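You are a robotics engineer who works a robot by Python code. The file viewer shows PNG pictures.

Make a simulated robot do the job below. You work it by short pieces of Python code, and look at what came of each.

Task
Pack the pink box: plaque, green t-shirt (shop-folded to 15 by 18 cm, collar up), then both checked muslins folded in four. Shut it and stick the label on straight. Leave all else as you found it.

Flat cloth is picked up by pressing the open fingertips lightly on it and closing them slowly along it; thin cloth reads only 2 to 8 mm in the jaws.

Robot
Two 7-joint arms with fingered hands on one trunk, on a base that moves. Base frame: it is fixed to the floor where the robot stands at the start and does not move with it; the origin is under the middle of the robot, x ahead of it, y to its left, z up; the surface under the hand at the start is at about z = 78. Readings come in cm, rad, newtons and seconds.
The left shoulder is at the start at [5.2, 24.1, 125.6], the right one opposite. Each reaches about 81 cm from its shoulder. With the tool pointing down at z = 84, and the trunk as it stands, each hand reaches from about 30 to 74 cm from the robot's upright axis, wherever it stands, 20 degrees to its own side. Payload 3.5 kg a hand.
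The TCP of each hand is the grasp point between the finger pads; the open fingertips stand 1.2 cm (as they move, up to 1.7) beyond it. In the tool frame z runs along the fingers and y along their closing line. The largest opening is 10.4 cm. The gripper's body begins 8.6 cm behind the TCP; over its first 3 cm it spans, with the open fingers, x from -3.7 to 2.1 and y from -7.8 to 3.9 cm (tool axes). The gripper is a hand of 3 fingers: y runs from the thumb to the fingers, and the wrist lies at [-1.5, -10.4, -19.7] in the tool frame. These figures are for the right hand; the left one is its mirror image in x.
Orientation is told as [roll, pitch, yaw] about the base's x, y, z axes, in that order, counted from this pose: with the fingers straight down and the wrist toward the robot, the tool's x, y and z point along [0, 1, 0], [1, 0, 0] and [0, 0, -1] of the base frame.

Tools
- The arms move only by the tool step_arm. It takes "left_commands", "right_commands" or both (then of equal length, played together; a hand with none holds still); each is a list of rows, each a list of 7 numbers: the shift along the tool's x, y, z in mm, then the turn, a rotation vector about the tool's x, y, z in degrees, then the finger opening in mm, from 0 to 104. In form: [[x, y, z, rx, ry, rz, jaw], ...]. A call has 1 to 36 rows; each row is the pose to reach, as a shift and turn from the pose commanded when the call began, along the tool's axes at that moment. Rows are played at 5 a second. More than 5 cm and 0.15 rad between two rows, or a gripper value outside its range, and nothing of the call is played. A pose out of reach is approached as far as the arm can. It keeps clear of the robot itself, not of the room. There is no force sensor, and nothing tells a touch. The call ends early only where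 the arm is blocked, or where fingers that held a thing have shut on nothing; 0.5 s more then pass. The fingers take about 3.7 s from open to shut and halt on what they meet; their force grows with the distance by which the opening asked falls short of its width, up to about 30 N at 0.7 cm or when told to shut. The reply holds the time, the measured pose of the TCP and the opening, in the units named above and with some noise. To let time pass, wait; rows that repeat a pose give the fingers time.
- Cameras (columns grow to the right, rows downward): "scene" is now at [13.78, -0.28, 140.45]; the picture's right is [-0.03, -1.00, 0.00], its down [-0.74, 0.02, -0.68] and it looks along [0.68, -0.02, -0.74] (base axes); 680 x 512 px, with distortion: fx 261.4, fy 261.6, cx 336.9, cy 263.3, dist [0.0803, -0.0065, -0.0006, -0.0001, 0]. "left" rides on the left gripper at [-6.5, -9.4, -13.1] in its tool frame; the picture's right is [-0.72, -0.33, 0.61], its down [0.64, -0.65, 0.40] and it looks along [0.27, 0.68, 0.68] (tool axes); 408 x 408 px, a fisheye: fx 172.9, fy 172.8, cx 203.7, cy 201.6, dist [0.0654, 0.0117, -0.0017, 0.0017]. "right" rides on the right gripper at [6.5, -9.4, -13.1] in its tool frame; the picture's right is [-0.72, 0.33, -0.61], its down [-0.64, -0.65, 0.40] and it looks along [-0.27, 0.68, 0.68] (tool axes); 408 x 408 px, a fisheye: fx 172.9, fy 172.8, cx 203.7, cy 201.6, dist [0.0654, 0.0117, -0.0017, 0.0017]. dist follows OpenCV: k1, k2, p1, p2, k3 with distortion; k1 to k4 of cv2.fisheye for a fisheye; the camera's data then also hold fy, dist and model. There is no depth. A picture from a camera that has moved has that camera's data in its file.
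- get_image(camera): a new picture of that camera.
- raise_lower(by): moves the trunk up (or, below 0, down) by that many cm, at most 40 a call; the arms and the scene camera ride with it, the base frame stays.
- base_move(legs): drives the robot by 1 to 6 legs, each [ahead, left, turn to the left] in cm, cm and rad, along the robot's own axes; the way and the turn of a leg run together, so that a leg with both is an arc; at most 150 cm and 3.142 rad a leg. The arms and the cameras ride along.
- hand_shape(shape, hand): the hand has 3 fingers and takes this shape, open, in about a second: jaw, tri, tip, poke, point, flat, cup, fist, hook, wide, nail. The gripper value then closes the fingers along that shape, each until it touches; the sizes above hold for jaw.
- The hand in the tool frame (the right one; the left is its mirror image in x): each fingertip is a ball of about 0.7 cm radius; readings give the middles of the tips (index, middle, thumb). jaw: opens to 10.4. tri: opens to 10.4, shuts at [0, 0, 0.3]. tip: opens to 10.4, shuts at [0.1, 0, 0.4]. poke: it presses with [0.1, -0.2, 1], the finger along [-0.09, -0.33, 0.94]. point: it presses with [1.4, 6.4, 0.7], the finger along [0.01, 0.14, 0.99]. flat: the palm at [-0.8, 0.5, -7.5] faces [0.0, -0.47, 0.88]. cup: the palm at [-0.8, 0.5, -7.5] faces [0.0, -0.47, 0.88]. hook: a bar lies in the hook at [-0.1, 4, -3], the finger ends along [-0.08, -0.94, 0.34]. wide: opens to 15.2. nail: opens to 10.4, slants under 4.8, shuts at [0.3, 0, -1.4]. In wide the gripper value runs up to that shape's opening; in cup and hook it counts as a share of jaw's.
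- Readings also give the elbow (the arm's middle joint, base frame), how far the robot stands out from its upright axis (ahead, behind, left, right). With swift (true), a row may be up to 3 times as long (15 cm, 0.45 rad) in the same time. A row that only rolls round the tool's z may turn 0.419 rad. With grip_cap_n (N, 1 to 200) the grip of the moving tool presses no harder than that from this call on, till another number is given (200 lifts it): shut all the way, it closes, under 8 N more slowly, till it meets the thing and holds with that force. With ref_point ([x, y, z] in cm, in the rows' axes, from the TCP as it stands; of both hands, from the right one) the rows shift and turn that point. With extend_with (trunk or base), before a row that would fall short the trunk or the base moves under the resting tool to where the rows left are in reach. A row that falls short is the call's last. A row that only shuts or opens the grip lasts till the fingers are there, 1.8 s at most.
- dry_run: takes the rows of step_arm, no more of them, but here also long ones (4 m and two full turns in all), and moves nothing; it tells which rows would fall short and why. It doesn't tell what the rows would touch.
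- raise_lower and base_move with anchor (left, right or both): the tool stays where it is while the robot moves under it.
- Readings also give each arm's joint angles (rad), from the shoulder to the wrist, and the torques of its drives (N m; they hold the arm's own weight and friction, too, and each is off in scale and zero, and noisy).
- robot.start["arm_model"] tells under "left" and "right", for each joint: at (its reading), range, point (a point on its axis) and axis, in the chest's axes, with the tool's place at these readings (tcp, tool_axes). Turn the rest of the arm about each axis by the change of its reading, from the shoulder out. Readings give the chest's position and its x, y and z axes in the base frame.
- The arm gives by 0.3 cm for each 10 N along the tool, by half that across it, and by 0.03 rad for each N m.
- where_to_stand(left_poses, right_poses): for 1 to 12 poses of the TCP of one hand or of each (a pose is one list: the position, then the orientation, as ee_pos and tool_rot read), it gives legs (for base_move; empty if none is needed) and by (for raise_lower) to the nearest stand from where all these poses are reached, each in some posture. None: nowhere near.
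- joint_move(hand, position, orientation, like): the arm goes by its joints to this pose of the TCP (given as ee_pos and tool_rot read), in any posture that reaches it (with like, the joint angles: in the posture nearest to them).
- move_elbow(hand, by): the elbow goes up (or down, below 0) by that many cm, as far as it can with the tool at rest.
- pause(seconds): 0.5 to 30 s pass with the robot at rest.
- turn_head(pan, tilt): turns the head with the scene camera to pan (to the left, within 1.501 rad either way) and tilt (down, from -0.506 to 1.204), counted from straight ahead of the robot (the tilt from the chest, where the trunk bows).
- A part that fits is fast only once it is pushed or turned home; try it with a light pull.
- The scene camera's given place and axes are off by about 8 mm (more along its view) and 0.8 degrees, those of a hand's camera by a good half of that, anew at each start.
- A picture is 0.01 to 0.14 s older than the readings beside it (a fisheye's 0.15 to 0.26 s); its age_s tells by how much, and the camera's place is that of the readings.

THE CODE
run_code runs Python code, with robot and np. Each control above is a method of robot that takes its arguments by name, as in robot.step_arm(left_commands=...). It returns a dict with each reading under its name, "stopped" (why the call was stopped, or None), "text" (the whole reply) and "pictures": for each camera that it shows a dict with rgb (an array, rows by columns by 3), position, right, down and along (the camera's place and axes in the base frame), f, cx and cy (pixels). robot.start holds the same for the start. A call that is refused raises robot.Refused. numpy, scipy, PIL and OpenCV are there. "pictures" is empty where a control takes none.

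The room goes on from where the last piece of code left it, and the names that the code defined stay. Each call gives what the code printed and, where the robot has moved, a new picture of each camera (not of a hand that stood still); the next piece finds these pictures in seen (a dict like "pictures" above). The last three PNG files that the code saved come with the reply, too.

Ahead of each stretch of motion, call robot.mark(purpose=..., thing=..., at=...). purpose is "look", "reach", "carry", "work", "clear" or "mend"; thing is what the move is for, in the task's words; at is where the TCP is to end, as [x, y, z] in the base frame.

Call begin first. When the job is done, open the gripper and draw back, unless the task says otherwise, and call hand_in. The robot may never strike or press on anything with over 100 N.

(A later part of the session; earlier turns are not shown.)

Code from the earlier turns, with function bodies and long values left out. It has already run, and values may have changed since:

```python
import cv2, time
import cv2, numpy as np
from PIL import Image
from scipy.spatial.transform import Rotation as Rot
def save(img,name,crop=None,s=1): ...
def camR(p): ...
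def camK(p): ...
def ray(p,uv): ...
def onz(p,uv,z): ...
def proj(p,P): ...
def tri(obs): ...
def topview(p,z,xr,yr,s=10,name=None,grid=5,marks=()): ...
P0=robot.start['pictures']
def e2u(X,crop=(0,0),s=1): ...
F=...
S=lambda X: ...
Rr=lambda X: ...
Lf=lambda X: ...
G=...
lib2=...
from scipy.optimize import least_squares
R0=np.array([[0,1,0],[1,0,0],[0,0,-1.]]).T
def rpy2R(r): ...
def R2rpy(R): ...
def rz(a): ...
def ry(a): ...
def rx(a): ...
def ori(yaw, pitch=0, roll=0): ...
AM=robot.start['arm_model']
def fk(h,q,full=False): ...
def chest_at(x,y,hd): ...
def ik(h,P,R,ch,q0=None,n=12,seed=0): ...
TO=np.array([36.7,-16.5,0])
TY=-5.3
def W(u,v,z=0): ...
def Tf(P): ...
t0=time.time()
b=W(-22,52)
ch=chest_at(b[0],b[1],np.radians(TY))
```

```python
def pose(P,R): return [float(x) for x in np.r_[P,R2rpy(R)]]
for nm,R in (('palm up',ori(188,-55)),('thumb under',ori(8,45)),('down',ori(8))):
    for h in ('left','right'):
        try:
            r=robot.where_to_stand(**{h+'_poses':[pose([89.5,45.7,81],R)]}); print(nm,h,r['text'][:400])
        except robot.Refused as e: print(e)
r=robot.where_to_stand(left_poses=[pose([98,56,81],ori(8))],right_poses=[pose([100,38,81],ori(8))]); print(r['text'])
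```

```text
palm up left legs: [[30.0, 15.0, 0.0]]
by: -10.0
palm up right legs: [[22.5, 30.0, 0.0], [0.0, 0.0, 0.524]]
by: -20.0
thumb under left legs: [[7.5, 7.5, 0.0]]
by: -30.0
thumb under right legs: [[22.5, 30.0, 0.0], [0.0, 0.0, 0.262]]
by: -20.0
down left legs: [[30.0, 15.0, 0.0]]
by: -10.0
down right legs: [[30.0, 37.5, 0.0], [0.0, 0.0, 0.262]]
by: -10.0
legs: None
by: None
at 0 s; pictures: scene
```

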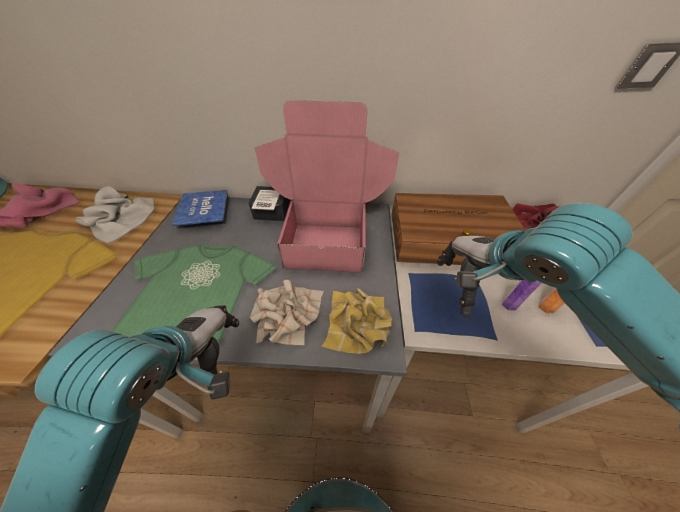

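```python
lib3='''
ST={}
def upd(r):
    for k,v in r.items():
        if k not in('pictures','text'): ST[k]=v
    return r
def cur(h): return np.array(ST[h+'_ee_pos'],float), rpy2R(ST[h+'_tool_rot'])
def chest(): return np.array(ST['chest position'],float), np.array(ST['chest axes'],float).T
CMD={}; JAW={'left':104.,'right':104.}
def sync(*hs):
    for h in (hs or ('left','right')): CMD[h]=cur(h)
def goto_leg(x,y,hd):
    X,Y,H=ST['robot x, y, heading']; d=hd-H
    v=rz(-np.degrees(H+d/2))@np.array([x-X,y-Y,0]); k=1 if abs(d)<1e-4 else (d/2)/np.sin(d/2)
    return [float(v[0]*k),float(v[1]*k),float(d)]
def show(*hs):
    print('t',ST['clock'],'stopped',ST['stopped'],'base',ST['robot x, y, heading'],'chest',ST['chest position'])
    for h in (hs or ('left','right')):
        P,R=cur(h); print(h,'T',Tf(P).round(2),'err',(Tf(P)-Tf(CMD[h][0])).round(2) if h in CMD else '','rpyT',np.degrees(R2rpy(rz(-TY)@R)).round(1),'gap',ST[h+'_finger_gap'],'q',ST[h+'_joint angles'],'elb',Tf(ST[h+'_elbow']).round(0))
def pic(c):
    r=robot.get_image(camera=c); return r['pictures'][c]
def topT(p,z,ur,vr,s=10,name=None,grid=5,marks=()):
    q=dict(p); q['position']=Tf(p['position'])
    for k in ('right','down','along'): q[k]=np.array(p[k])@rz(TY)
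    return topview(q,z,ur,vr,s,name,grid,marks)
'''
open('lib3.py','w').write(lib3); exec(lib3)
upd(robot.start); sync()
b=W(-21,57)
robot.mark(purpose='reach',thing='plaque',at=[89.5,45.7,81])
r=upd(robot.base_move(legs=[goto_leg(b[0],b[1],np.radians(TY))])); sync(); print(r['text']); show()
```

```text
clock: 2.7
left_ee_pos: [58.53, 59.02, 93.26]
left_tool_rot: [0.0, 0.002, -0.096]
left_finger_gap: 10.37
left_shape: jaw
left_fingertips: [[-0.56, 5.84, 0.25], [1.1, 5.88, 0.37], [0.06, -5.88, 0.18]]
left_joint angles: [0.005, 0.276, -0.257, 2.496, 0.026, -1.726, 0.377]
left_joint torques: [3.88, 1.12, 1.17, 4.13, -0.12, 0.53, 0.01]
left_elbow: [29.4, 73.5, 96.3]
right_ee_pos: [63.42, 15.53, 99.78]
right_tool_rot: [-0.002, 0.002, -0.096]
right_finger_gap: 10.36
right_shape: jaw
right_fingertips: [[0.62, 5.86, 0.33], [-1.04, 5.83, 0.31], [0.0, -5.93, 0.2]]
right_joint angles: [0.559, 0.703, -0.466, 2.265, 0.518, -1.712, 0.754]
right_joint torques: [6.68, 3.44, 4.58, 3.35, -0.36, 0.3, 0.13]
right_elbow: [35.0, -1.5, 105.5]
trunk travel left (down, up): [-35.2, 40.2]
robot x, y, heading: [20.79, 42.56, -0.094]
stands out: [53.0, 24.0, 38.0, 50.0]
chest position: [24.17, 42.44, 125.79]
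chest axes: [[0.9914, -0.0951, -0.0904], [0.0954, 0.9954, -0.0015], [0.0901, -0.0071, 0.9959]]
head pan, tilt: [-0.033, 0.829]
t 2.7 stopped None base [20.79, 42.56, -0.094] chest [24.17, 42.44, 125.79]
left T [14.76 77.21 93.26] err [0. 0. 0.] rpyT [ 0.   0.1 -0.2] gap 10.37 q [0.005, 0.276, -0.257, 2.496, 0.026, -1.726, 0.377] elb [-16.  89.  96.]
right T [23.65 34.36 99.78] err [0. 0. 0.] rpyT [-0.1  0.1 -0.2] gap 10.36 q [0.559, 0.703, -0.466, 2.265, 0.518, -1.712, 0.754] elb [ -3.  15. 105.]
at 3 s; pictures: scene, right, left
```

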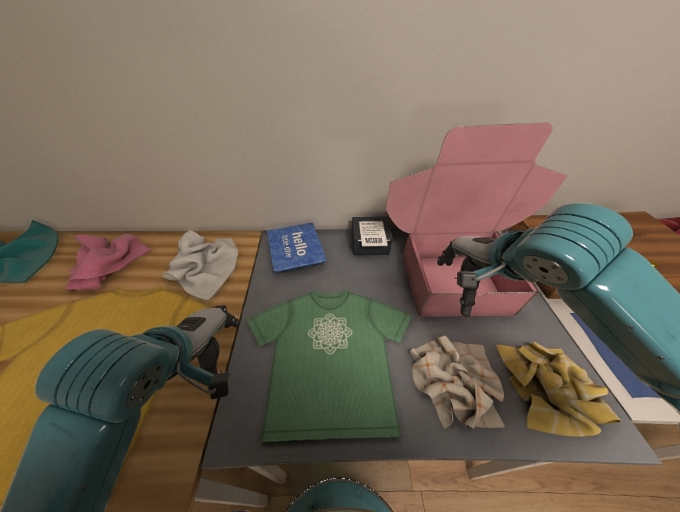

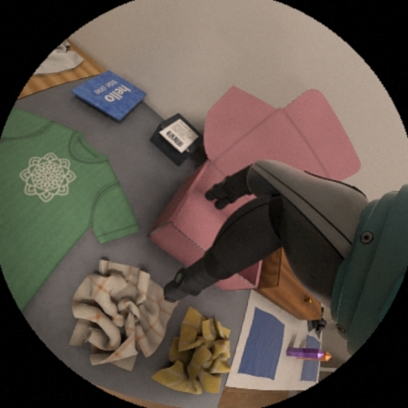

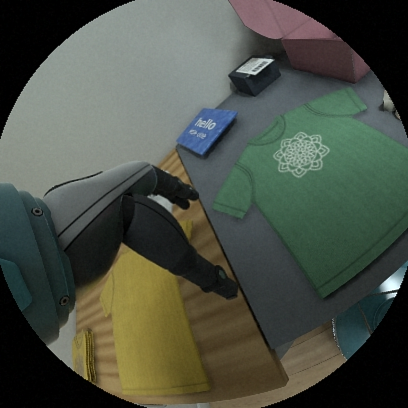

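```python
def avg(c,n=6):
    ps=[pic(c) for _ in range(n)]; p=dict(ps[-1]); p['rgb']=np.mean([q['rgb'] for q in ps],0).round().astype(np.uint8)
    for k in ('position','right','down','along'): p[k]=np.mean([q[k] for q in ps],0)
    return p
def gam(a,g=.6): return (255*(a/255.)**g).astype(np.uint8)
P1={c:avg(c) for c in ('scene','left','right')}
save(gam(P1['scene']['rgb']),'a.png',(255,205,405,285),8)
save(gam(P1['right']['rgb']),'b.png',(65,60,215,175),8)
save(gam(P1['left']['rgb']),'c.png',(165,45,295,170),8)
```

```text
at 3 s; pictures: a.png, b.png, c.png
```

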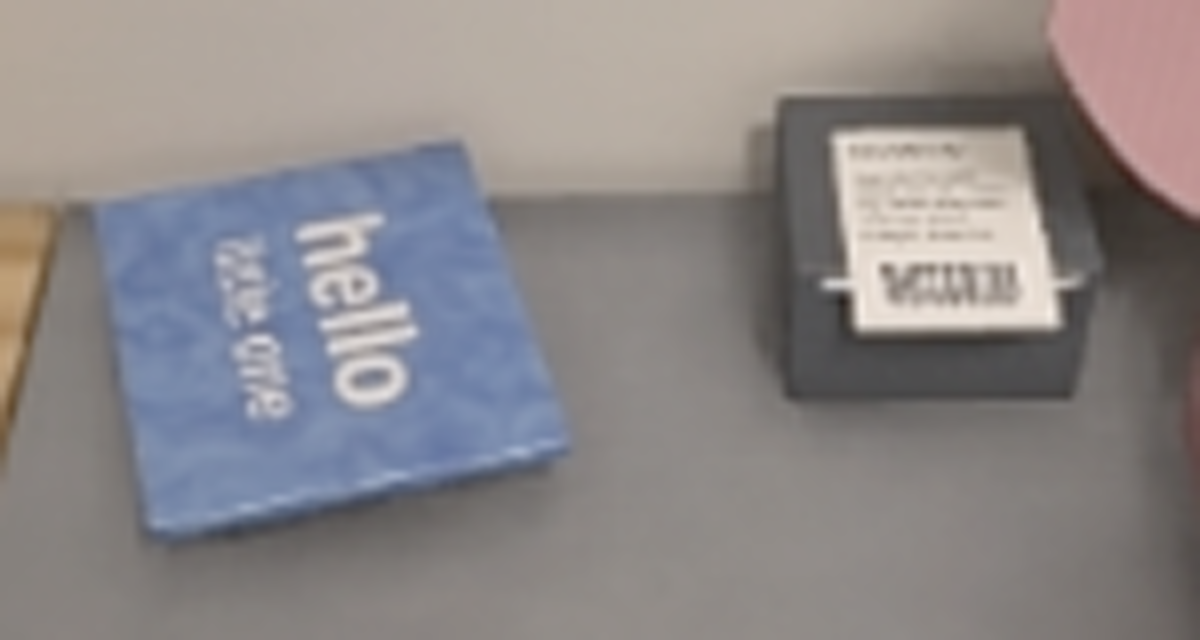

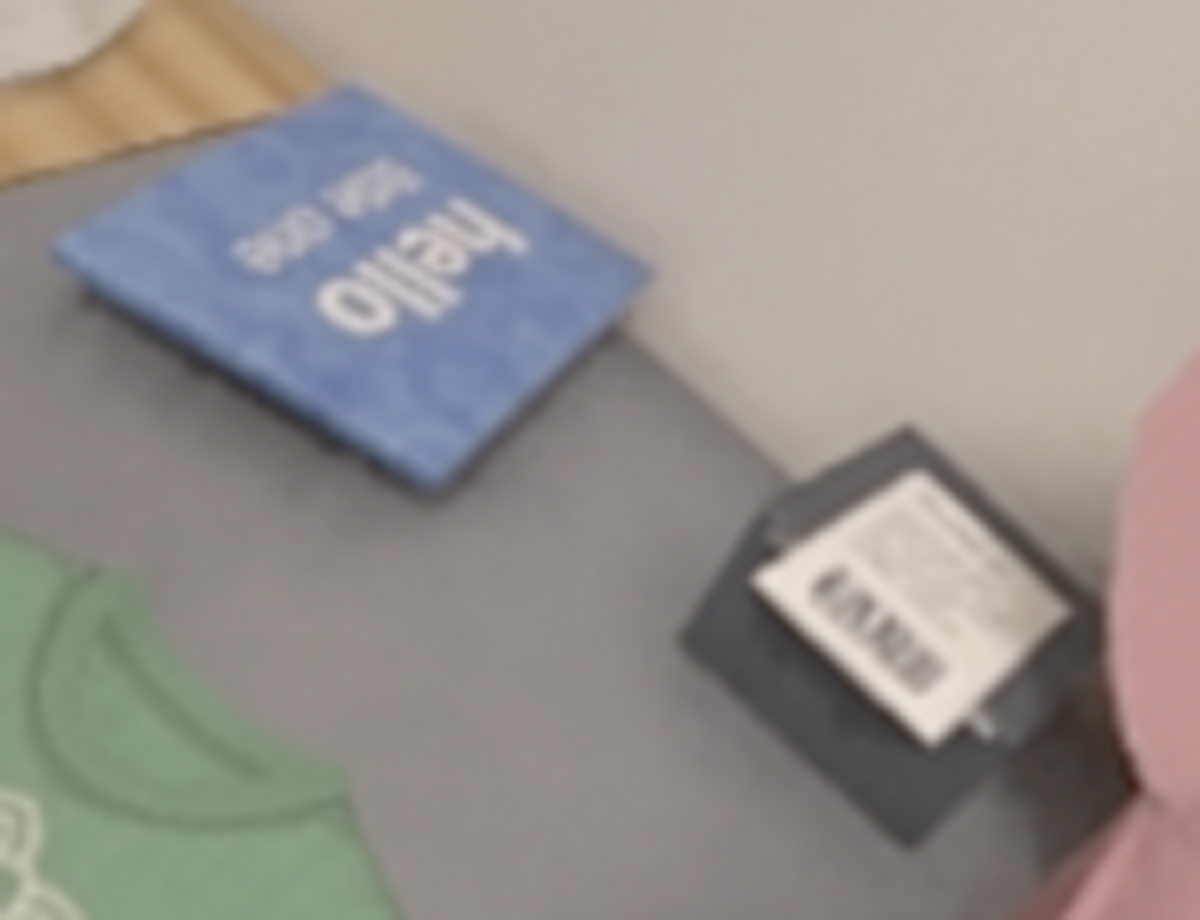

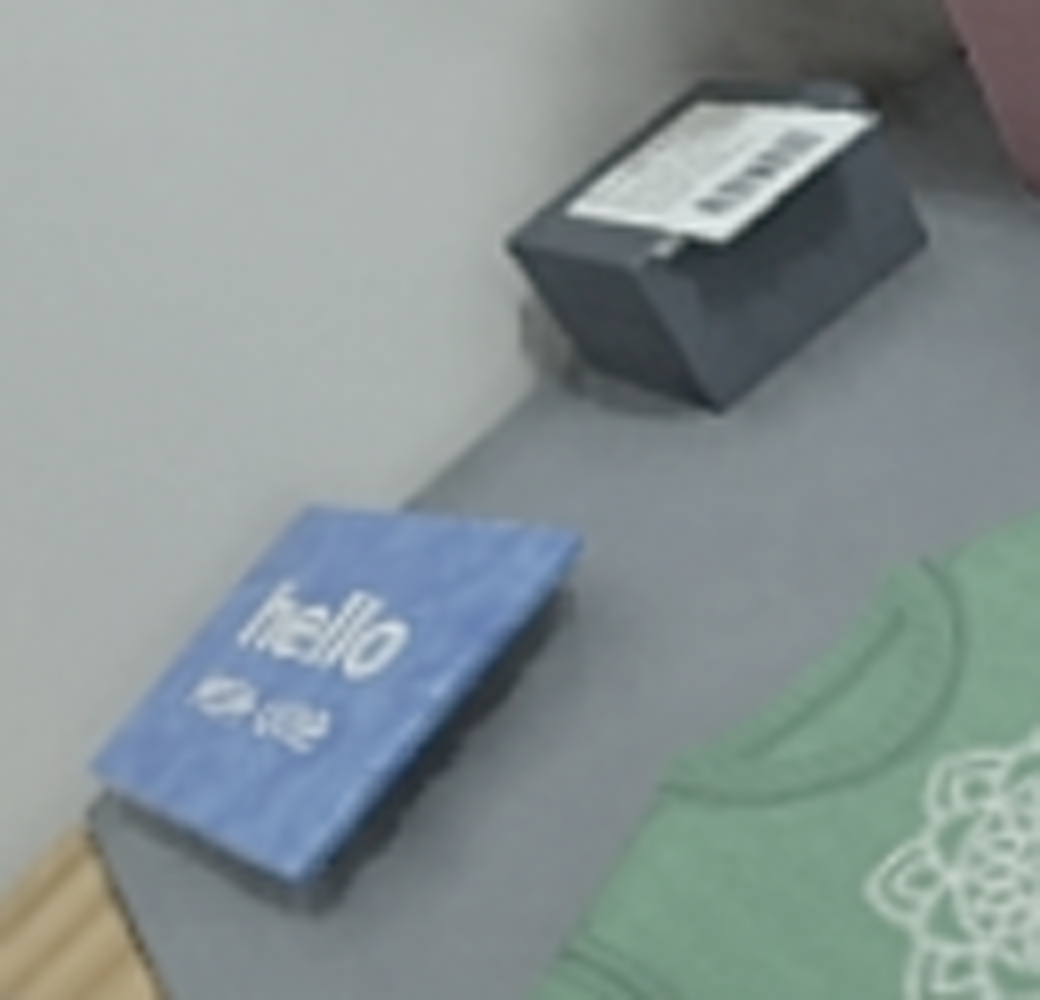

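```python
S=lambda X:(P1['scene'],e2u(X,(255,205),8)); Rr=lambda X:(P1['right'],e2u(X,(65,60),8)); Lf=lambda X:(P1['left'],e2u(X,(165,45),8))
G={'pFL':[S((145,528)),Rr((50,247)),Lf((292,880))],'pFR':[S((570,440)),Rr((430,490)),Lf((583,533))],'pBR':[S((462,140)),Rr((656,270)),Lf((305,505))],'pBL':[S((92,205)),Rr((347,80)),Lf((88,767))],
'lFL':[S((857,331)),Rr((750,579)),Lf((722,240))],'lFR':[S((1063,328)),Rr((931,749)),Lf((879,117))],'lBL':[S((831,130)),Rr((919,469)),Lf((565,212))],'lBR':[S((1021,128)),Rr((1074,607)),Lf((701,101))],
'dFLb':[S((786,400)),Rr((677,641)),Lf((718,412))],'dFRb':[S((1073,398)),Rr((908,852)),Lf((930,240))],'dBLt':[S((778,97)),Rr((908,425)),Lf((505,245))],'tabBL':[S((62,205)),Lf((85,822))]}
for k,o in G.items():
    X,r=tri(o); print(k,Tf(X).round(2),np.round(r,2), Tf(tri(o[1:])[0]).round(2) if len(o)>2 else '')
save(gam(P0['right']['rgb'],.45),'a.png',(65,20,130,62),16)
save(gam(P0['scene']['rgb'],.45),'b.png',(165,185,240,235),14)
topT(P1['scene'],78.2,(-3,70),(-3,85),14,'c.png')
```

```text
pFL [44.21 74.73 81.5 ] [0.44 0.14 0.35] [44.35 75.07 81.34]
pFR [48.03 59.26 81.3 ] [0.77 0.47 0.44] [47.89 59.65 81.2 ]
pBR [66.48 64.01 81.58] [0.83 0.36 0.5 ] [66.69 64.48 81.41]
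pBL [61.95 79.11 81.92] [0.48 0.21 0.29] [61.96 79.38 81.8 ]
lFL [49.69 48.58 85.54] [1.01 0.55 0.52] [49.69 49.14 85.48]
lFR [50.   40.66 85.17] [0.99 0.6  0.43] [49.84 41.26 85.23]
lBL [61.45 48.41 85.66] [0.94 0.57 0.44] [61.3  48.92 85.64]
lBR [61.71 40.48 85.52] [0.94 0.64 0.42] [61.62 41.01 85.55]
dFLb [53.31 50.54 78.32] [0.91 0.44 0.5 ] [53.44 51.02 78.23]
dFRb [53.31 38.73 78.09] [1.05 0.65 0.44] [53.21 39.34 78.19]
dBLt [64.3  50.37 85.2 ] [0.92 0.54 0.44] [64.15 50.86 85.17]
tabBL [68.36 82.26 76.96] [0.32 0.32]
at 3 s; pictures: a.png, b.png, c.png
```

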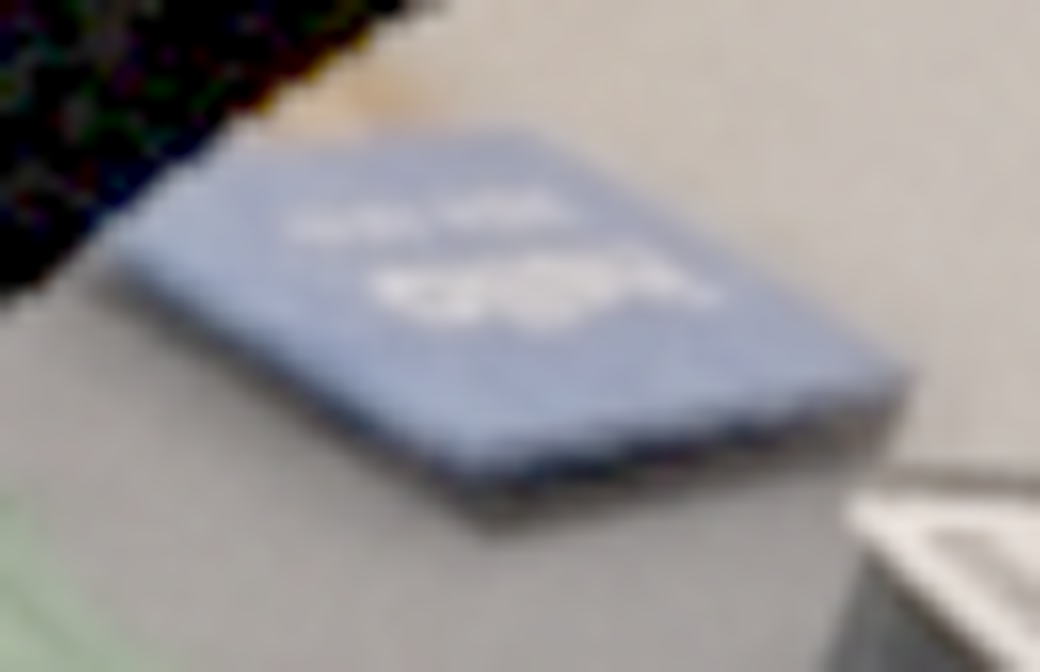

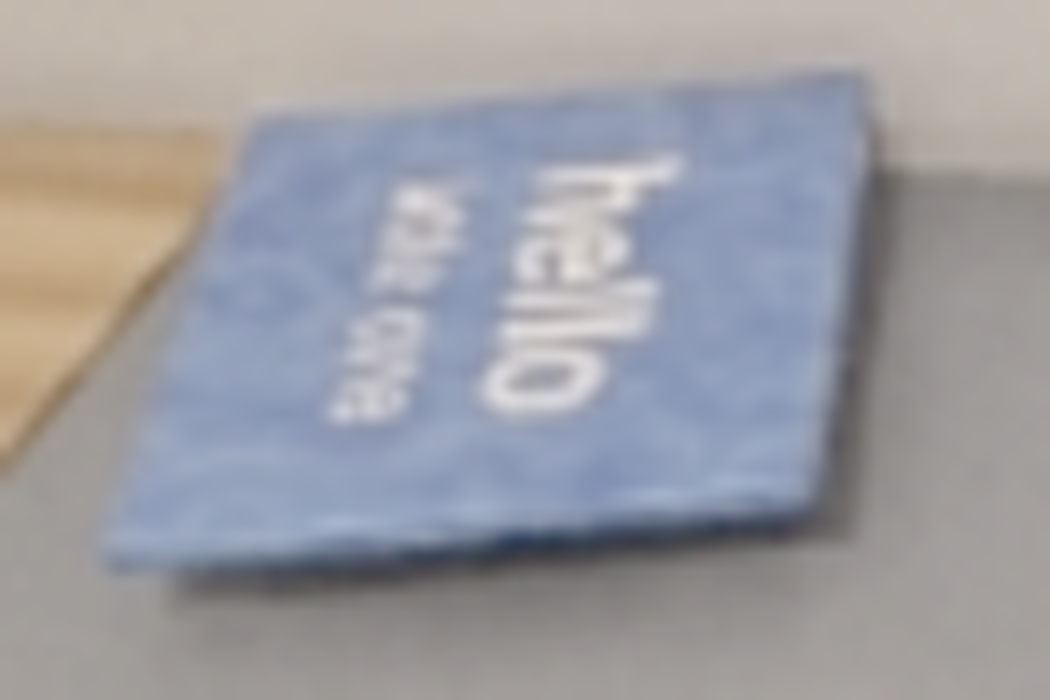

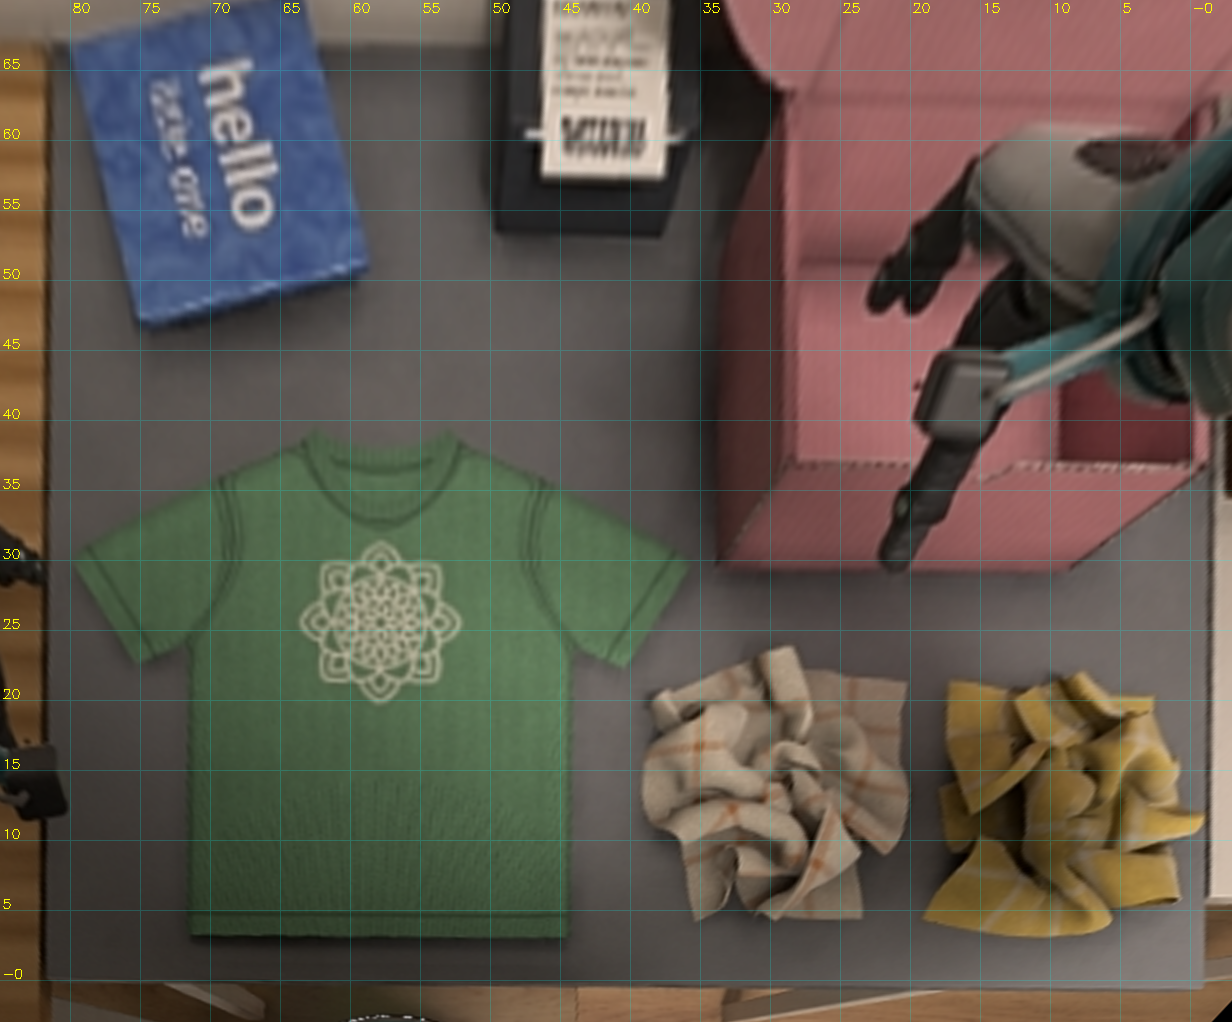

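```python
views={'s0':P0['scene'],'r0':P0['right'],'l0':P0['left'],'s1':P1['scene'],'r1':P1['right'],'l1':P1['left']}
tv={k:topT(p,78.3,(-3,45),(30,85),10,None,0) for k,p in views.items()}
Image.fromarray(np.vstack([np.hstack([tv[k] for k in ('s0','r0','l0')]),np.hstack([tv[k] for k in ('s1','r1','l1')])])).save('a.png')
save(gam(P1['right']['rgb']),'b.png',None,3); save(gam(P1['left']['rgb']),'c.png',None,3)
```

```text
at 3 s; pictures: a.png, b.png, c.png
```

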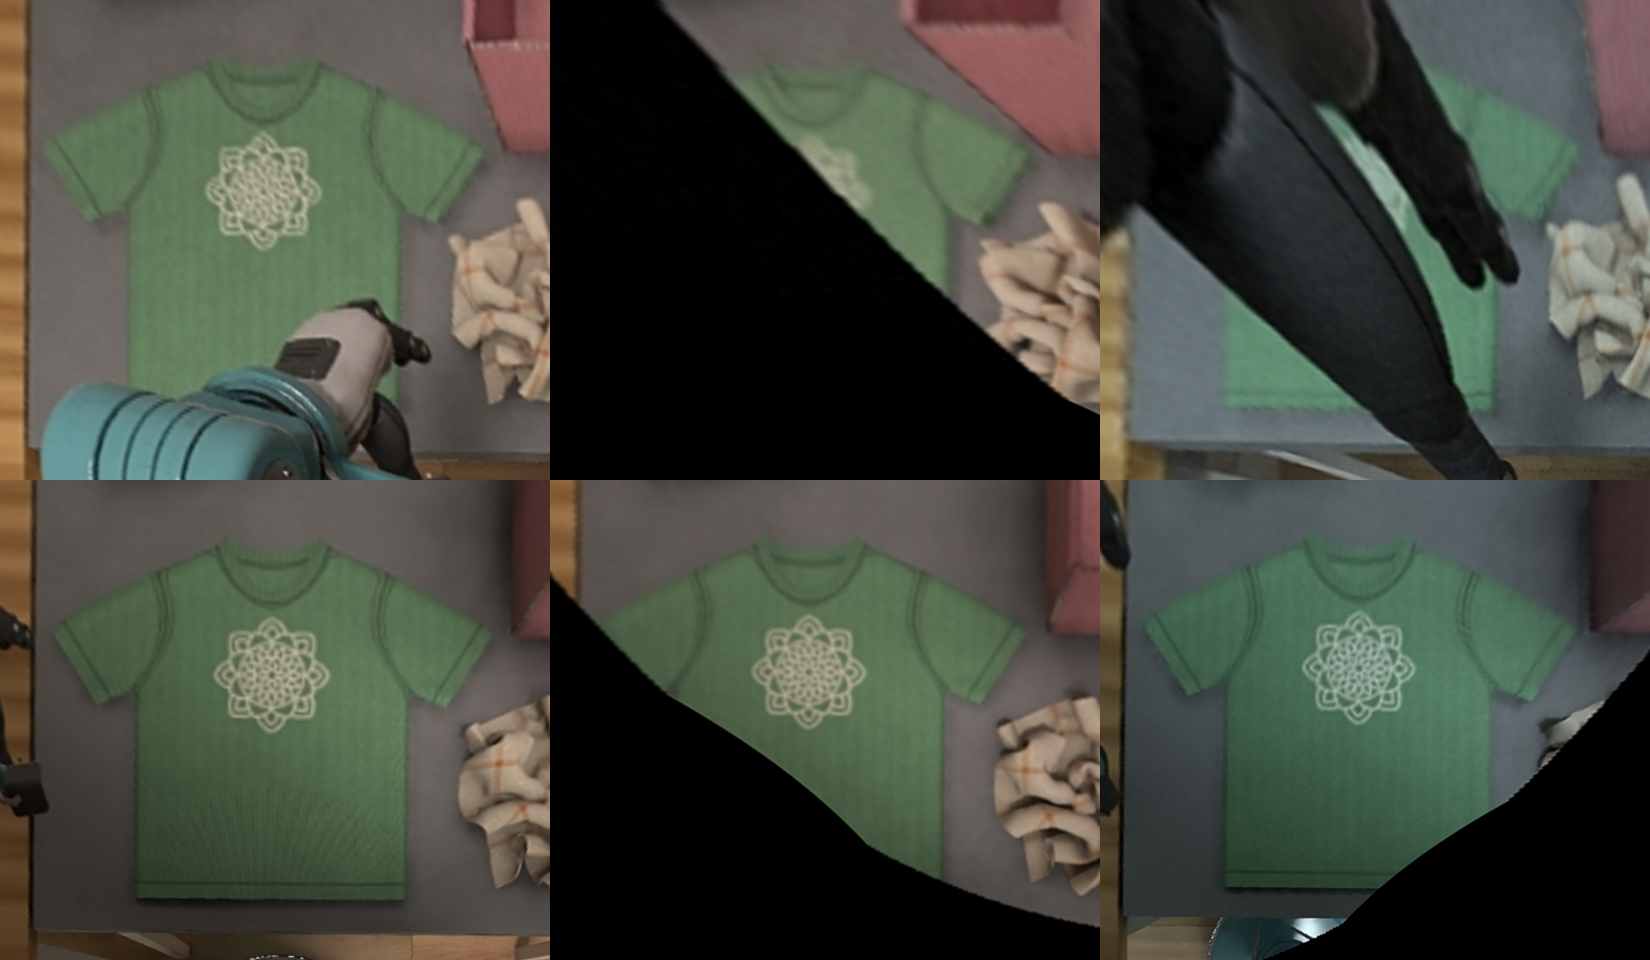

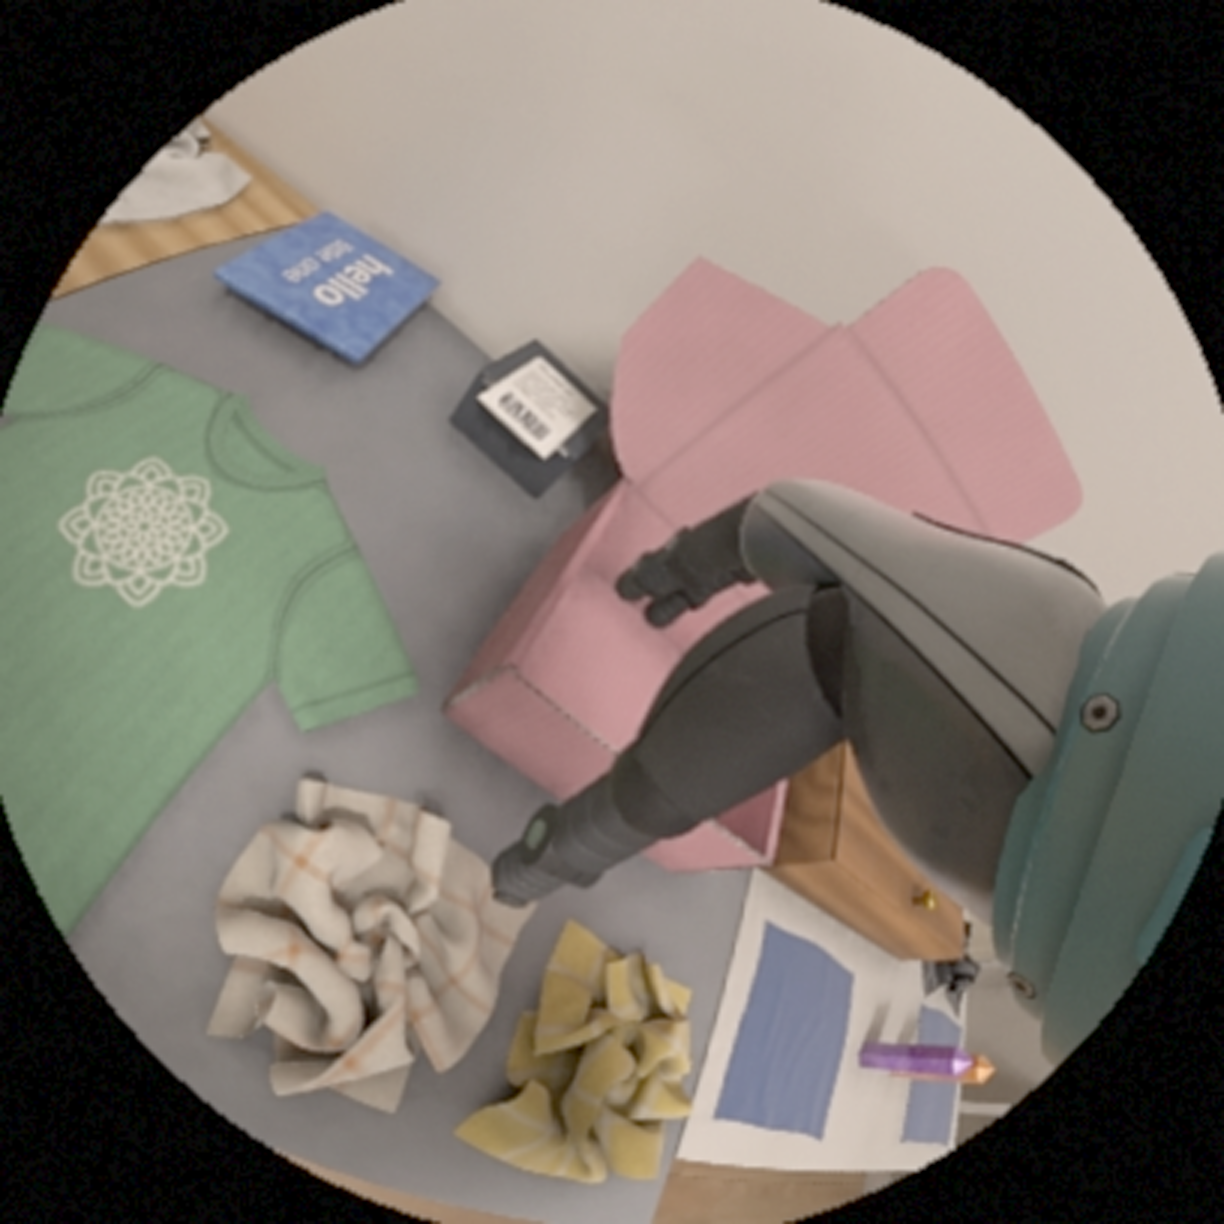

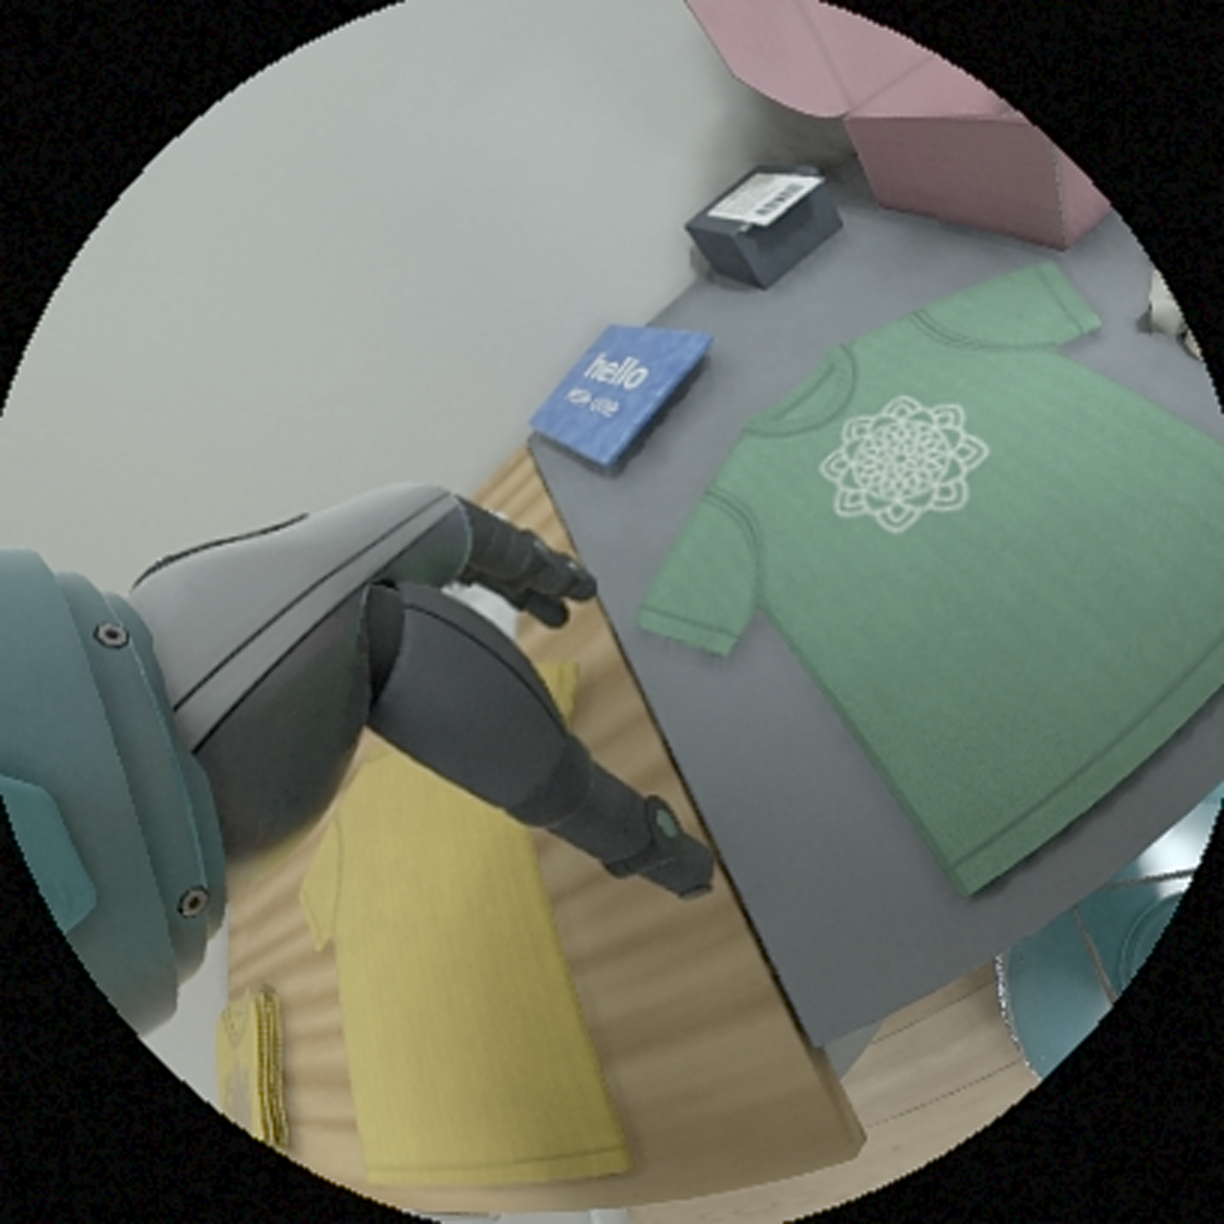

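```python
def feat(im):
    f=im.astype(np.float32); g=(f[...,1]-f[...,0]*.5-f[...,2]*.5)/(f.sum(2)+30); l=np.log(f.mean(2)+10)
    return cv2.GaussianBlur(np.dstack([g*8,l*.7]).astype(np.float32),(0,0),1.5)
fv={k:feat(v) for k,v in tv.items()}
pts={'print':((272,195),60,'s0 s1 r1 l1'),'collar':((272,95),60,'s0 s1 r1 l1 r0'),'slR':((472,160),22,'s0 s1 r1 l1 r0 l0'),'slR2':((440,213),20,'s0 s1 r1 l1 r0'),'slL':((66,152),20,'s0 s1 l1'),'slL2':((108,215),22,'s0 s1 l1'),
'hemL':((140,414),22,'s1 l1 l0'),'hemR':((401,414),22,'s1 l0'),'shL':((163,100),22,'s0 s1 r1 l1'),'shR':((385,100),22,'s0 s1 r1 l1 r0')}
OBS=[]
for nm,((c,r_),w,vs) in pts.items():
    T=fv['s1'][r_-w:r_+w+1,c-w:c+w+1]; out=[]
    for k in vs.split():
        m=22; I=cv2.copyMakeBorder(fv[k],m,m,m,m,cv2.BORDER_REPLICATE)[r_-w:r_+w+1+2*m,c-w:c+w+1+2*m]
        M=cv2.matchTemplate(I,T,cv2.TM_CCOEFF_NORMED); j,i=np.unravel_index(M.argmax(),M.shape)
        if not(0<i<2*m and 0<j<2*m) or M.max()<.6: out.append((k,'bad')); continue
        di=(M[j,i-1]-M[j,i+1])/(2*(M[j,i-1]-2*M[j,i]+M[j,i+1])); dj=(M[j-1,i]-M[j+1,i])/(2*(M[j-1,i]-2*M[j,i]+M[j+1,i]))
        cc,rr=c+i+di-m,r_+j+dj-m
        OBS.append((nm,k,proj(views[k],W(45-(rr+.5)/10,85-(cc+.5)/10,78.3)),.3)); out.append((k,round(float(cc-c),1),round(float(rr-r_),1),round(float(M.max()),2)))
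    print(nm,out)
plane=list(pts)
for k,(a,b,c) in F.items():
    if k in('sleeve','tab'): continue
    OBS+= [(k,'s0',e2u(a,(100,80),4),.6),(k,'r0',e2u(b,s=3),.6),(k,'l0',e2u(c,s=3),.6)]
inv={id(v):k for k,v in views.items()}
for k,o in G.items():
    if k!='tabBL': OBS+=[(k,inv[id(p)],uv,.5) for p,uv in o]
for k,X in dict(pFL=(68,495),pFR=(522,455),pBR=(558,182),pBL=(163,211),lFL=(780,347),lFR=(981,361),lBL=(855,179),dFLb=(797,437),dBLt=(828,146)).items(): OBS.append((k,'s0',e2u(X,(165,170),9),.6))
for k,X in dict(lFL=(352,516),lFR=(503,365),dFLb=(455,628),dBLt=(312,408),pBR=(183,660)).items(): OBS.append((k,'l0',e2u(X,(125,90),11),.6))
for k,X in dict(lFL=(692,398),lFR=(826,532),pFR=(425,372),pBR=(737,310)).items(): OBS.append((k,'r0',e2u(X,(55,15),11),.6))
for k,X in dict(wl=(700,257),ll=(842,327),hl=(627,480),ftl=(512,664),fbl=(443,711),y1=(455,1133),w2=(394,1113)).items(): OBS.append((k,'r1',e2u(X,s=3),.6))
for k,X in dict(hl=(846,119),fbl=(1062,249)).items(): OBS.append((k,'l1',e2u(X,s=3),.6))
for k,(c,r_) in dict(fbl=(719,566),fbr=(1069,569),y1=(924,918),w1=(908,682),w2=(862,919)).items(): OBS.append((k,'s1',proj(views['s1'],W(70-(r_+.5)/14,85-(c+.5)/14,78.2)),.6))
def corr(p,c):
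    q=dict(p); R=camR(p); R2=R@Rot.from_rotvec(np.radians(c[3:])).as_matrix()
    q['position']=np.array(p['position'])+R@c[:3]; q['right'],q['down'],q['along']=R2.T; return q
names=sorted({o[0] for o in OBS}); X0=np.array([tri([(views[v],uv) for n,v,uv,s in OBS if n==nm])[0] for nm in names])
def res(x):
    C={'s':x[:6],'r':x[6:12],'l':x[12:18]}; X=x[22:].reshape(-1,3); V={k:corr(p,C[k[0]]) for k,p in views.items()}
    out=[x[:6]/[.4,.4,.7,.5,.5,.5],x[6:18]/.28,x[18:21]/[.1,.1,.08]]
    for n,v,uv,s in OBS:
        P=X[names.index(n)]
        if v[1]=='0': P=rz(x[20])@P+[x[18],x[19],0]
        out.append((proj(V[v],P)-uv)/s)
    out.append(np.array([(X[names.index(n),2]-x[21])/.08 for n in plane]))
    return np.concatenate(out)
sol=least_squares(res,np.r_[np.zeros(21),78.3,X0.ravel()],loss='soft_l1',f_scale=1.5); x=sol.x
print(x[:6],x[6:12],x[12:18],x[18:22],np.sqrt(np.mean(sol.fun**2)))
cov=np.linalg.inv(sol.jac.T@sol.jac); print(np.sqrt(np.diag(cov))[:22])
CAL={'scene':x[:6],'right':x[6:12],'left':x[12:18]}
XT={n:Tf(p) for n,p in zip(names,x[22:].reshape(-1,3))}
for n in names: print(n,XT[n])
```

```text
print [('s0', -8.4, -3.4, 0.98), ('s1', 0.0, -0.0, 1.0), ('r1', -12.9, -3.0, 0.99), ('l1', -12.9, -7.2, 0.99)]
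collar [('s0', -8.4, -3.8, 0.99), ('s1', -0.0, -0.0, 1.0), ('r1', -12.8, -2.1, 1.0), ('l1', -12.9, -4.9, 0.99), ('r0', 'bad')]
slR [('s0', -7.6, -2.0, 0.98), ('s1', 0.0, 0.0, 1.0), ('r1', -15.4, -2.9, 0.99), ('l1', -18.1, -3.8, 0.99), ('r0', -10.3, 1.2, 0.96), ('l0', -11.0, -3.2, 0.98)]
slR2 [('s0', -6.7, -2.9, 0.98), ('s1', -0.0, 0.0, 1.0), ('r1', -14.9, -3.5, 0.99), ('l1', -15.7, -5.7, 0.99), ('r0', -8.1, 0.4, 0.94)]
slL [('s0', -9.2, -2.8, 0.99), ('s1', -0.0, 0.0, 1.0), ('l1', -9.5, -7.6, 1.0)]
slL2 [('s0', -9.4, -2.5, 0.99), ('s1', 0.0, 0.0, 1.0), ('l1', -10.4, -8.5, 0.99)]
hemL [('s1', 0.0, -0.0, 1.0), ('l1', -11.9, -11.3, 0.99), ('l0', -7.9, -10.4, 0.94)]
hemR [('s1', -0.0, -0.0, 1.0), ('l0', -8.9, -9.8, 0.92)]
shL [('s0', -9.6, -2.2, 0.99), ('s1', -0.0, -0.0, 1.0), ('r1', -12.3, -1.2, 1.0), ('l1', -10.0, -5.9, 1.0)]
shR [('s0', -9.1, -4.0, 1.0), ('s1', 0.0, -0.0, 1.0), ('r1', -15.6, -3.0, 1.0), ('l1', -15.3, -2.9, 1.0), ('r0', -13.2, -0.9, 0.99)]
[-1.46 -0.19  1.16 -0.14  0.3   0.04] [ 0.32  0.04  0.28 -0.13 -0.3   0.13] [ 0.08  0.26 -0.35 -0.08  0.01 -0.28] [ 0.01 -0.02  0.07 78.1 ] 0.8630150377628762
[0.28 0.25 0.3  0.18 0.13 0.12 0.26 0.2  0.26 0.14 0.19 0.11 0.21 0.26 0.27 0.16 0.12 0.13 0.09 0.1  0.06 0.27]
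collar [35.89 58.92 78.11]
dBLt [64.6  50.64 84.93]
dFLb [53.71 50.8  77.95]
dFRb [53.26 39.09 78.07]
fbl [30.14 34.86 77.91]
fbr [29.66 10.13 78.1 ]
ftl [30.23 34.76 88.27]
ftr [29.7  10.16 88.24]
hemL [ 4.26 72.05 78.07]
hemR [ 4.27 46.02 78.  ]
hl [51.97 34.55 88.06]
hr [51.08 10.07 88.43]
lBL [61.65 48.7  85.42]
lBR [61.74 40.79 85.41]
lFL [50.14 48.81 85.23]
lFR [50.   41.   85.13]
ll [ 51.58  33.39 109.36]
lr [ 51.32  11.05 109.33]
pBL [62.98 79.68 81.16]
pBR [67.22 64.35 80.95]
pFL [44.98 75.3  80.77]
pFR [48.54 59.57 80.74]
print [25.95 58.94 78.15]
shL [35.28 69.71 78.19]
shR [35.35 47.76 78.13]
slL [30.26 79.34 78.11]
slL2 [24.   75.21 78.13]
slR [29.4  39.06 78.03]
slR2 [24.14 42.22 78.1 ]
w1 [21.75 21.41 77.78]
w2 [ 5.01 24.61 77.74]
wl [ 51.58  42.96 105.42]
wr [ 51.39   1.49 105.18]
y1 [ 5.   20.2  77.72]
at 3 s; pictures: none, as the robot has not moved
```

```python
def tips(h,st=None):
    st=st or ST; P=np.array(st[h+'_ee_pos']); R=rpy2R(st[h+'_tool_rot']); return P+np.array(st[h+'_fingertips'])@R.T
def zoom(p,center,half,s,balls=(),pts=(),g=.6,lines=()):
    c=np.round(center).astype(int); x0,y0=c[0]-half,c[1]-half
    im=cv2.copyMakeBorder(gam(p['rgb'],g),300,300,300,300,cv2.BORDER_CONSTANT)[y0+300:y0+300+2*half,x0+300:x0+300+2*half]
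    im=cv2.resize(im,None,fx=s,fy=s,interpolation=cv2.INTER_CUBIC)
    f=lambda P:tuple(int(round(v)) for v in ((proj(p,P)-[x0,y0]+.5)*s-.5))
    for B in balls:
        d=B-p['position']; d/=np.linalg.norm(d); a=np.cross(d,[0,1,.3]); a/=np.linalg.norm(a); b=np.cross(d,a)
        cv2.polylines(im,[np.array([f(B+.7*(a*np.cos(t)+b*np.sin(t))) for t in np.linspace(0,6.283,24)])],True,(255,0,0),1)
    for B in pts: cv2.drawMarker(im,f(B),(255,255,0),cv2.MARKER_CROSS,12,1)
    for L in lines:
        L=np.array(L); cv2.polylines(im,[np.array([f(a+(b-a)*t) for a,b in zip(L[:-1],L[1:]) for t in np.linspace(0,1,8)])],False,(0,255,0),1)
    return im
C1={c:corr(P1[c],CAL[c]) for c in P1}
rows=[]
for h in ('left','right'):
    t=tips(h); rows.append(np.hstack([zoom(C1['scene'],proj(C1['scene'],t[0]),20,10,t),zoom(C1['scene'],proj(C1['scene'],t[2]),20,10,t),zoom(C1[h],proj(C1[h],t[0]),20,10,t),zoom(C1[h],proj(C1[h],t[2]),20,10,t)]))
Image.fromarray(np.vstack(rows)).save('a.png')
```

```text
at 3 s; pictures: a.png
```

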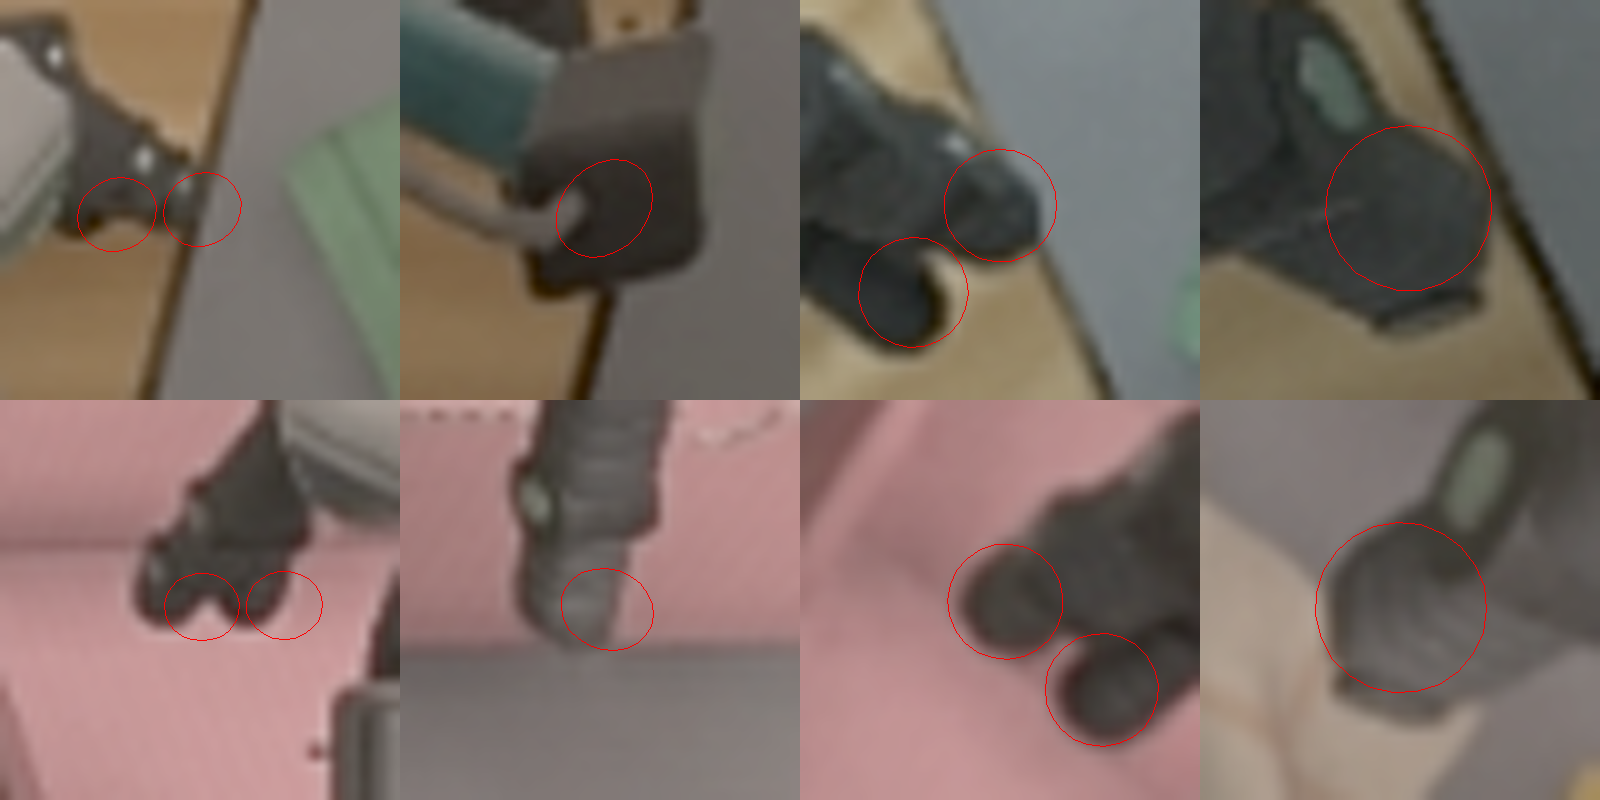

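```python
TIP=[]
def addtip(view,h,i,ref,obs,s):
    t=tips(h); c={'s':'scene','l':'left','r':'right'}[view[0]]
    o=np.round(proj(C1[c],t[ref])).astype(int)-20
    TIP.append((view,t[i],e2u(obs,o,10),s))
addtip('s1','left',0,0,(170,203),.6);addtip('s1','left',1,0,(85,207),.6)
addtip('s1','right',0,0,(165,197),.5);addtip('s1','right',1,0,(255,198),.5);addtip('s1','right',2,2,(168,205),.8)
addtip('l1','left',0,0,(195,215),.6);addtip('l1','left',1,0,(100,308),.6);addtip('l1','left',2,2,(205,232),1.5)
addtip('r1','right',0,0,(212,205),.6);addtip('r1','right',1,0,(306,293),.6);addtip('r1','right',2,2,(210,222),1.5)
def res(x):
    C={'s':x[:6],'r':x[6:12],'l':x[12:18]}; X=x[22:].reshape(-1,3); V={k:corr(p,C[k[0]]) for k,p in views.items()}
    out=[x[:6]/[.5,.5,.8,.5,.5,.5],x[6:18]/.3,x[18:21]/[.5,.5,.3]]
    for n,v,uv,s in OBS:
        P=X[names.index(n)]
        if v[1]=='0': P=rz(x[20])@P+[x[18],x[19],0]
        out.append((proj(V[v],P)-uv)/s)
    out.append(np.array([(X[names.index(n),2]-x[21])/.08 for n in plane]))
    for v,P,uv,s in TIP: out.append((proj(V[v],P)-uv)/s)
    return np.concatenate(out)
sol=least_squares(res,x,loss='soft_l1',f_scale=1.5); x=sol.x
print(x[:6],x[6:12],x[12:18],x[18:22],np.sqrt(np.mean(sol.fun**2)),sol.fun[-22:])
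cov=np.linalg.inv(sol.jac.T@sol.jac); print(np.sqrt(np.diag(cov))[:22])
CAL={'scene':x[:6],'right':x[6:12],'left':x[12:18]}
XT={n:Tf(p) for n,p in zip(names,x[22:].reshape(-1,3))}
for n in names: print(n,XT[n])
```

```text
[-1.02 -0.02  1.4  -0.1   0.18  0.07] [ 0.28  0.06  0.21 -0.21 -0.24  0.09] [ 0.2   0.07 -0.49 -0.05  0.11 -0.28] [-0.13 -0.44  0.1  78.44] 0.9649832733157485 [ 1.83  0.49  1.74  0.66  5.07  0.6   3.65  0.05  3.32 -0.17 -1.26  1.24  0.2   0.04 -1.17 -0.68 -0.96 -1.16 -0.67 -1.17 -0.35 -1.54]
[0.18 0.17 0.13 0.17 0.14 0.09 0.08 0.08 0.17 0.14 0.18 0.09 0.07 0.08 0.17 0.16 0.11 0.1  0.15 0.19 0.08 0.23]
collar [35.59 58.69 78.44]
dBLt [64.02 50.47 85.2 ]
dFLb [53.23 50.63 78.3 ]
dFRb [52.73 39.05 78.45]
fbl [29.87 34.84 78.25]
fbr [29.38 10.36 78.43]
ftl [30.02 34.79 88.46]
ftr [29.36 10.39 88.51]
hemL [ 4.25 71.73 78.39]
hemR [ 4.22 45.87 78.37]
hl [51.53 34.53 88.29]
hr [50.54 10.27 88.69]
lBL [61.07 48.56 85.71]
lBR [61.12 40.73 85.71]
lFL [49.72 48.65 85.48]
lFR [49.56 40.92 85.4 ]
ll [ 51.26  33.42 109.39]
lr [ 50.77  11.28 109.37]
pBL [62.46 79.25 81.45]
pBR [66.69 64.06 81.21]
pFL [44.6  74.9  81.07]
pFR [48.13 59.31 81.04]
print [25.75 58.71 78.48]
shL [34.99 69.39 78.52]
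shR [35.05 47.62 78.46]
slL [29.99 78.94 78.45]
slL2 [23.8  74.85 78.47]
slR [29.14 39.01 78.37]
slR2 [23.94 42.13 78.44]
w1 [21.54 21.53 78.13]
w2 [ 4.98 24.71 78.08]
wl [ 51.23  42.92 105.46]
wr [ 50.78   1.81 105.29]
y1 [ 4.96 20.35 78.07]
at 3 s; pictures: none, as the robot has not moved
```

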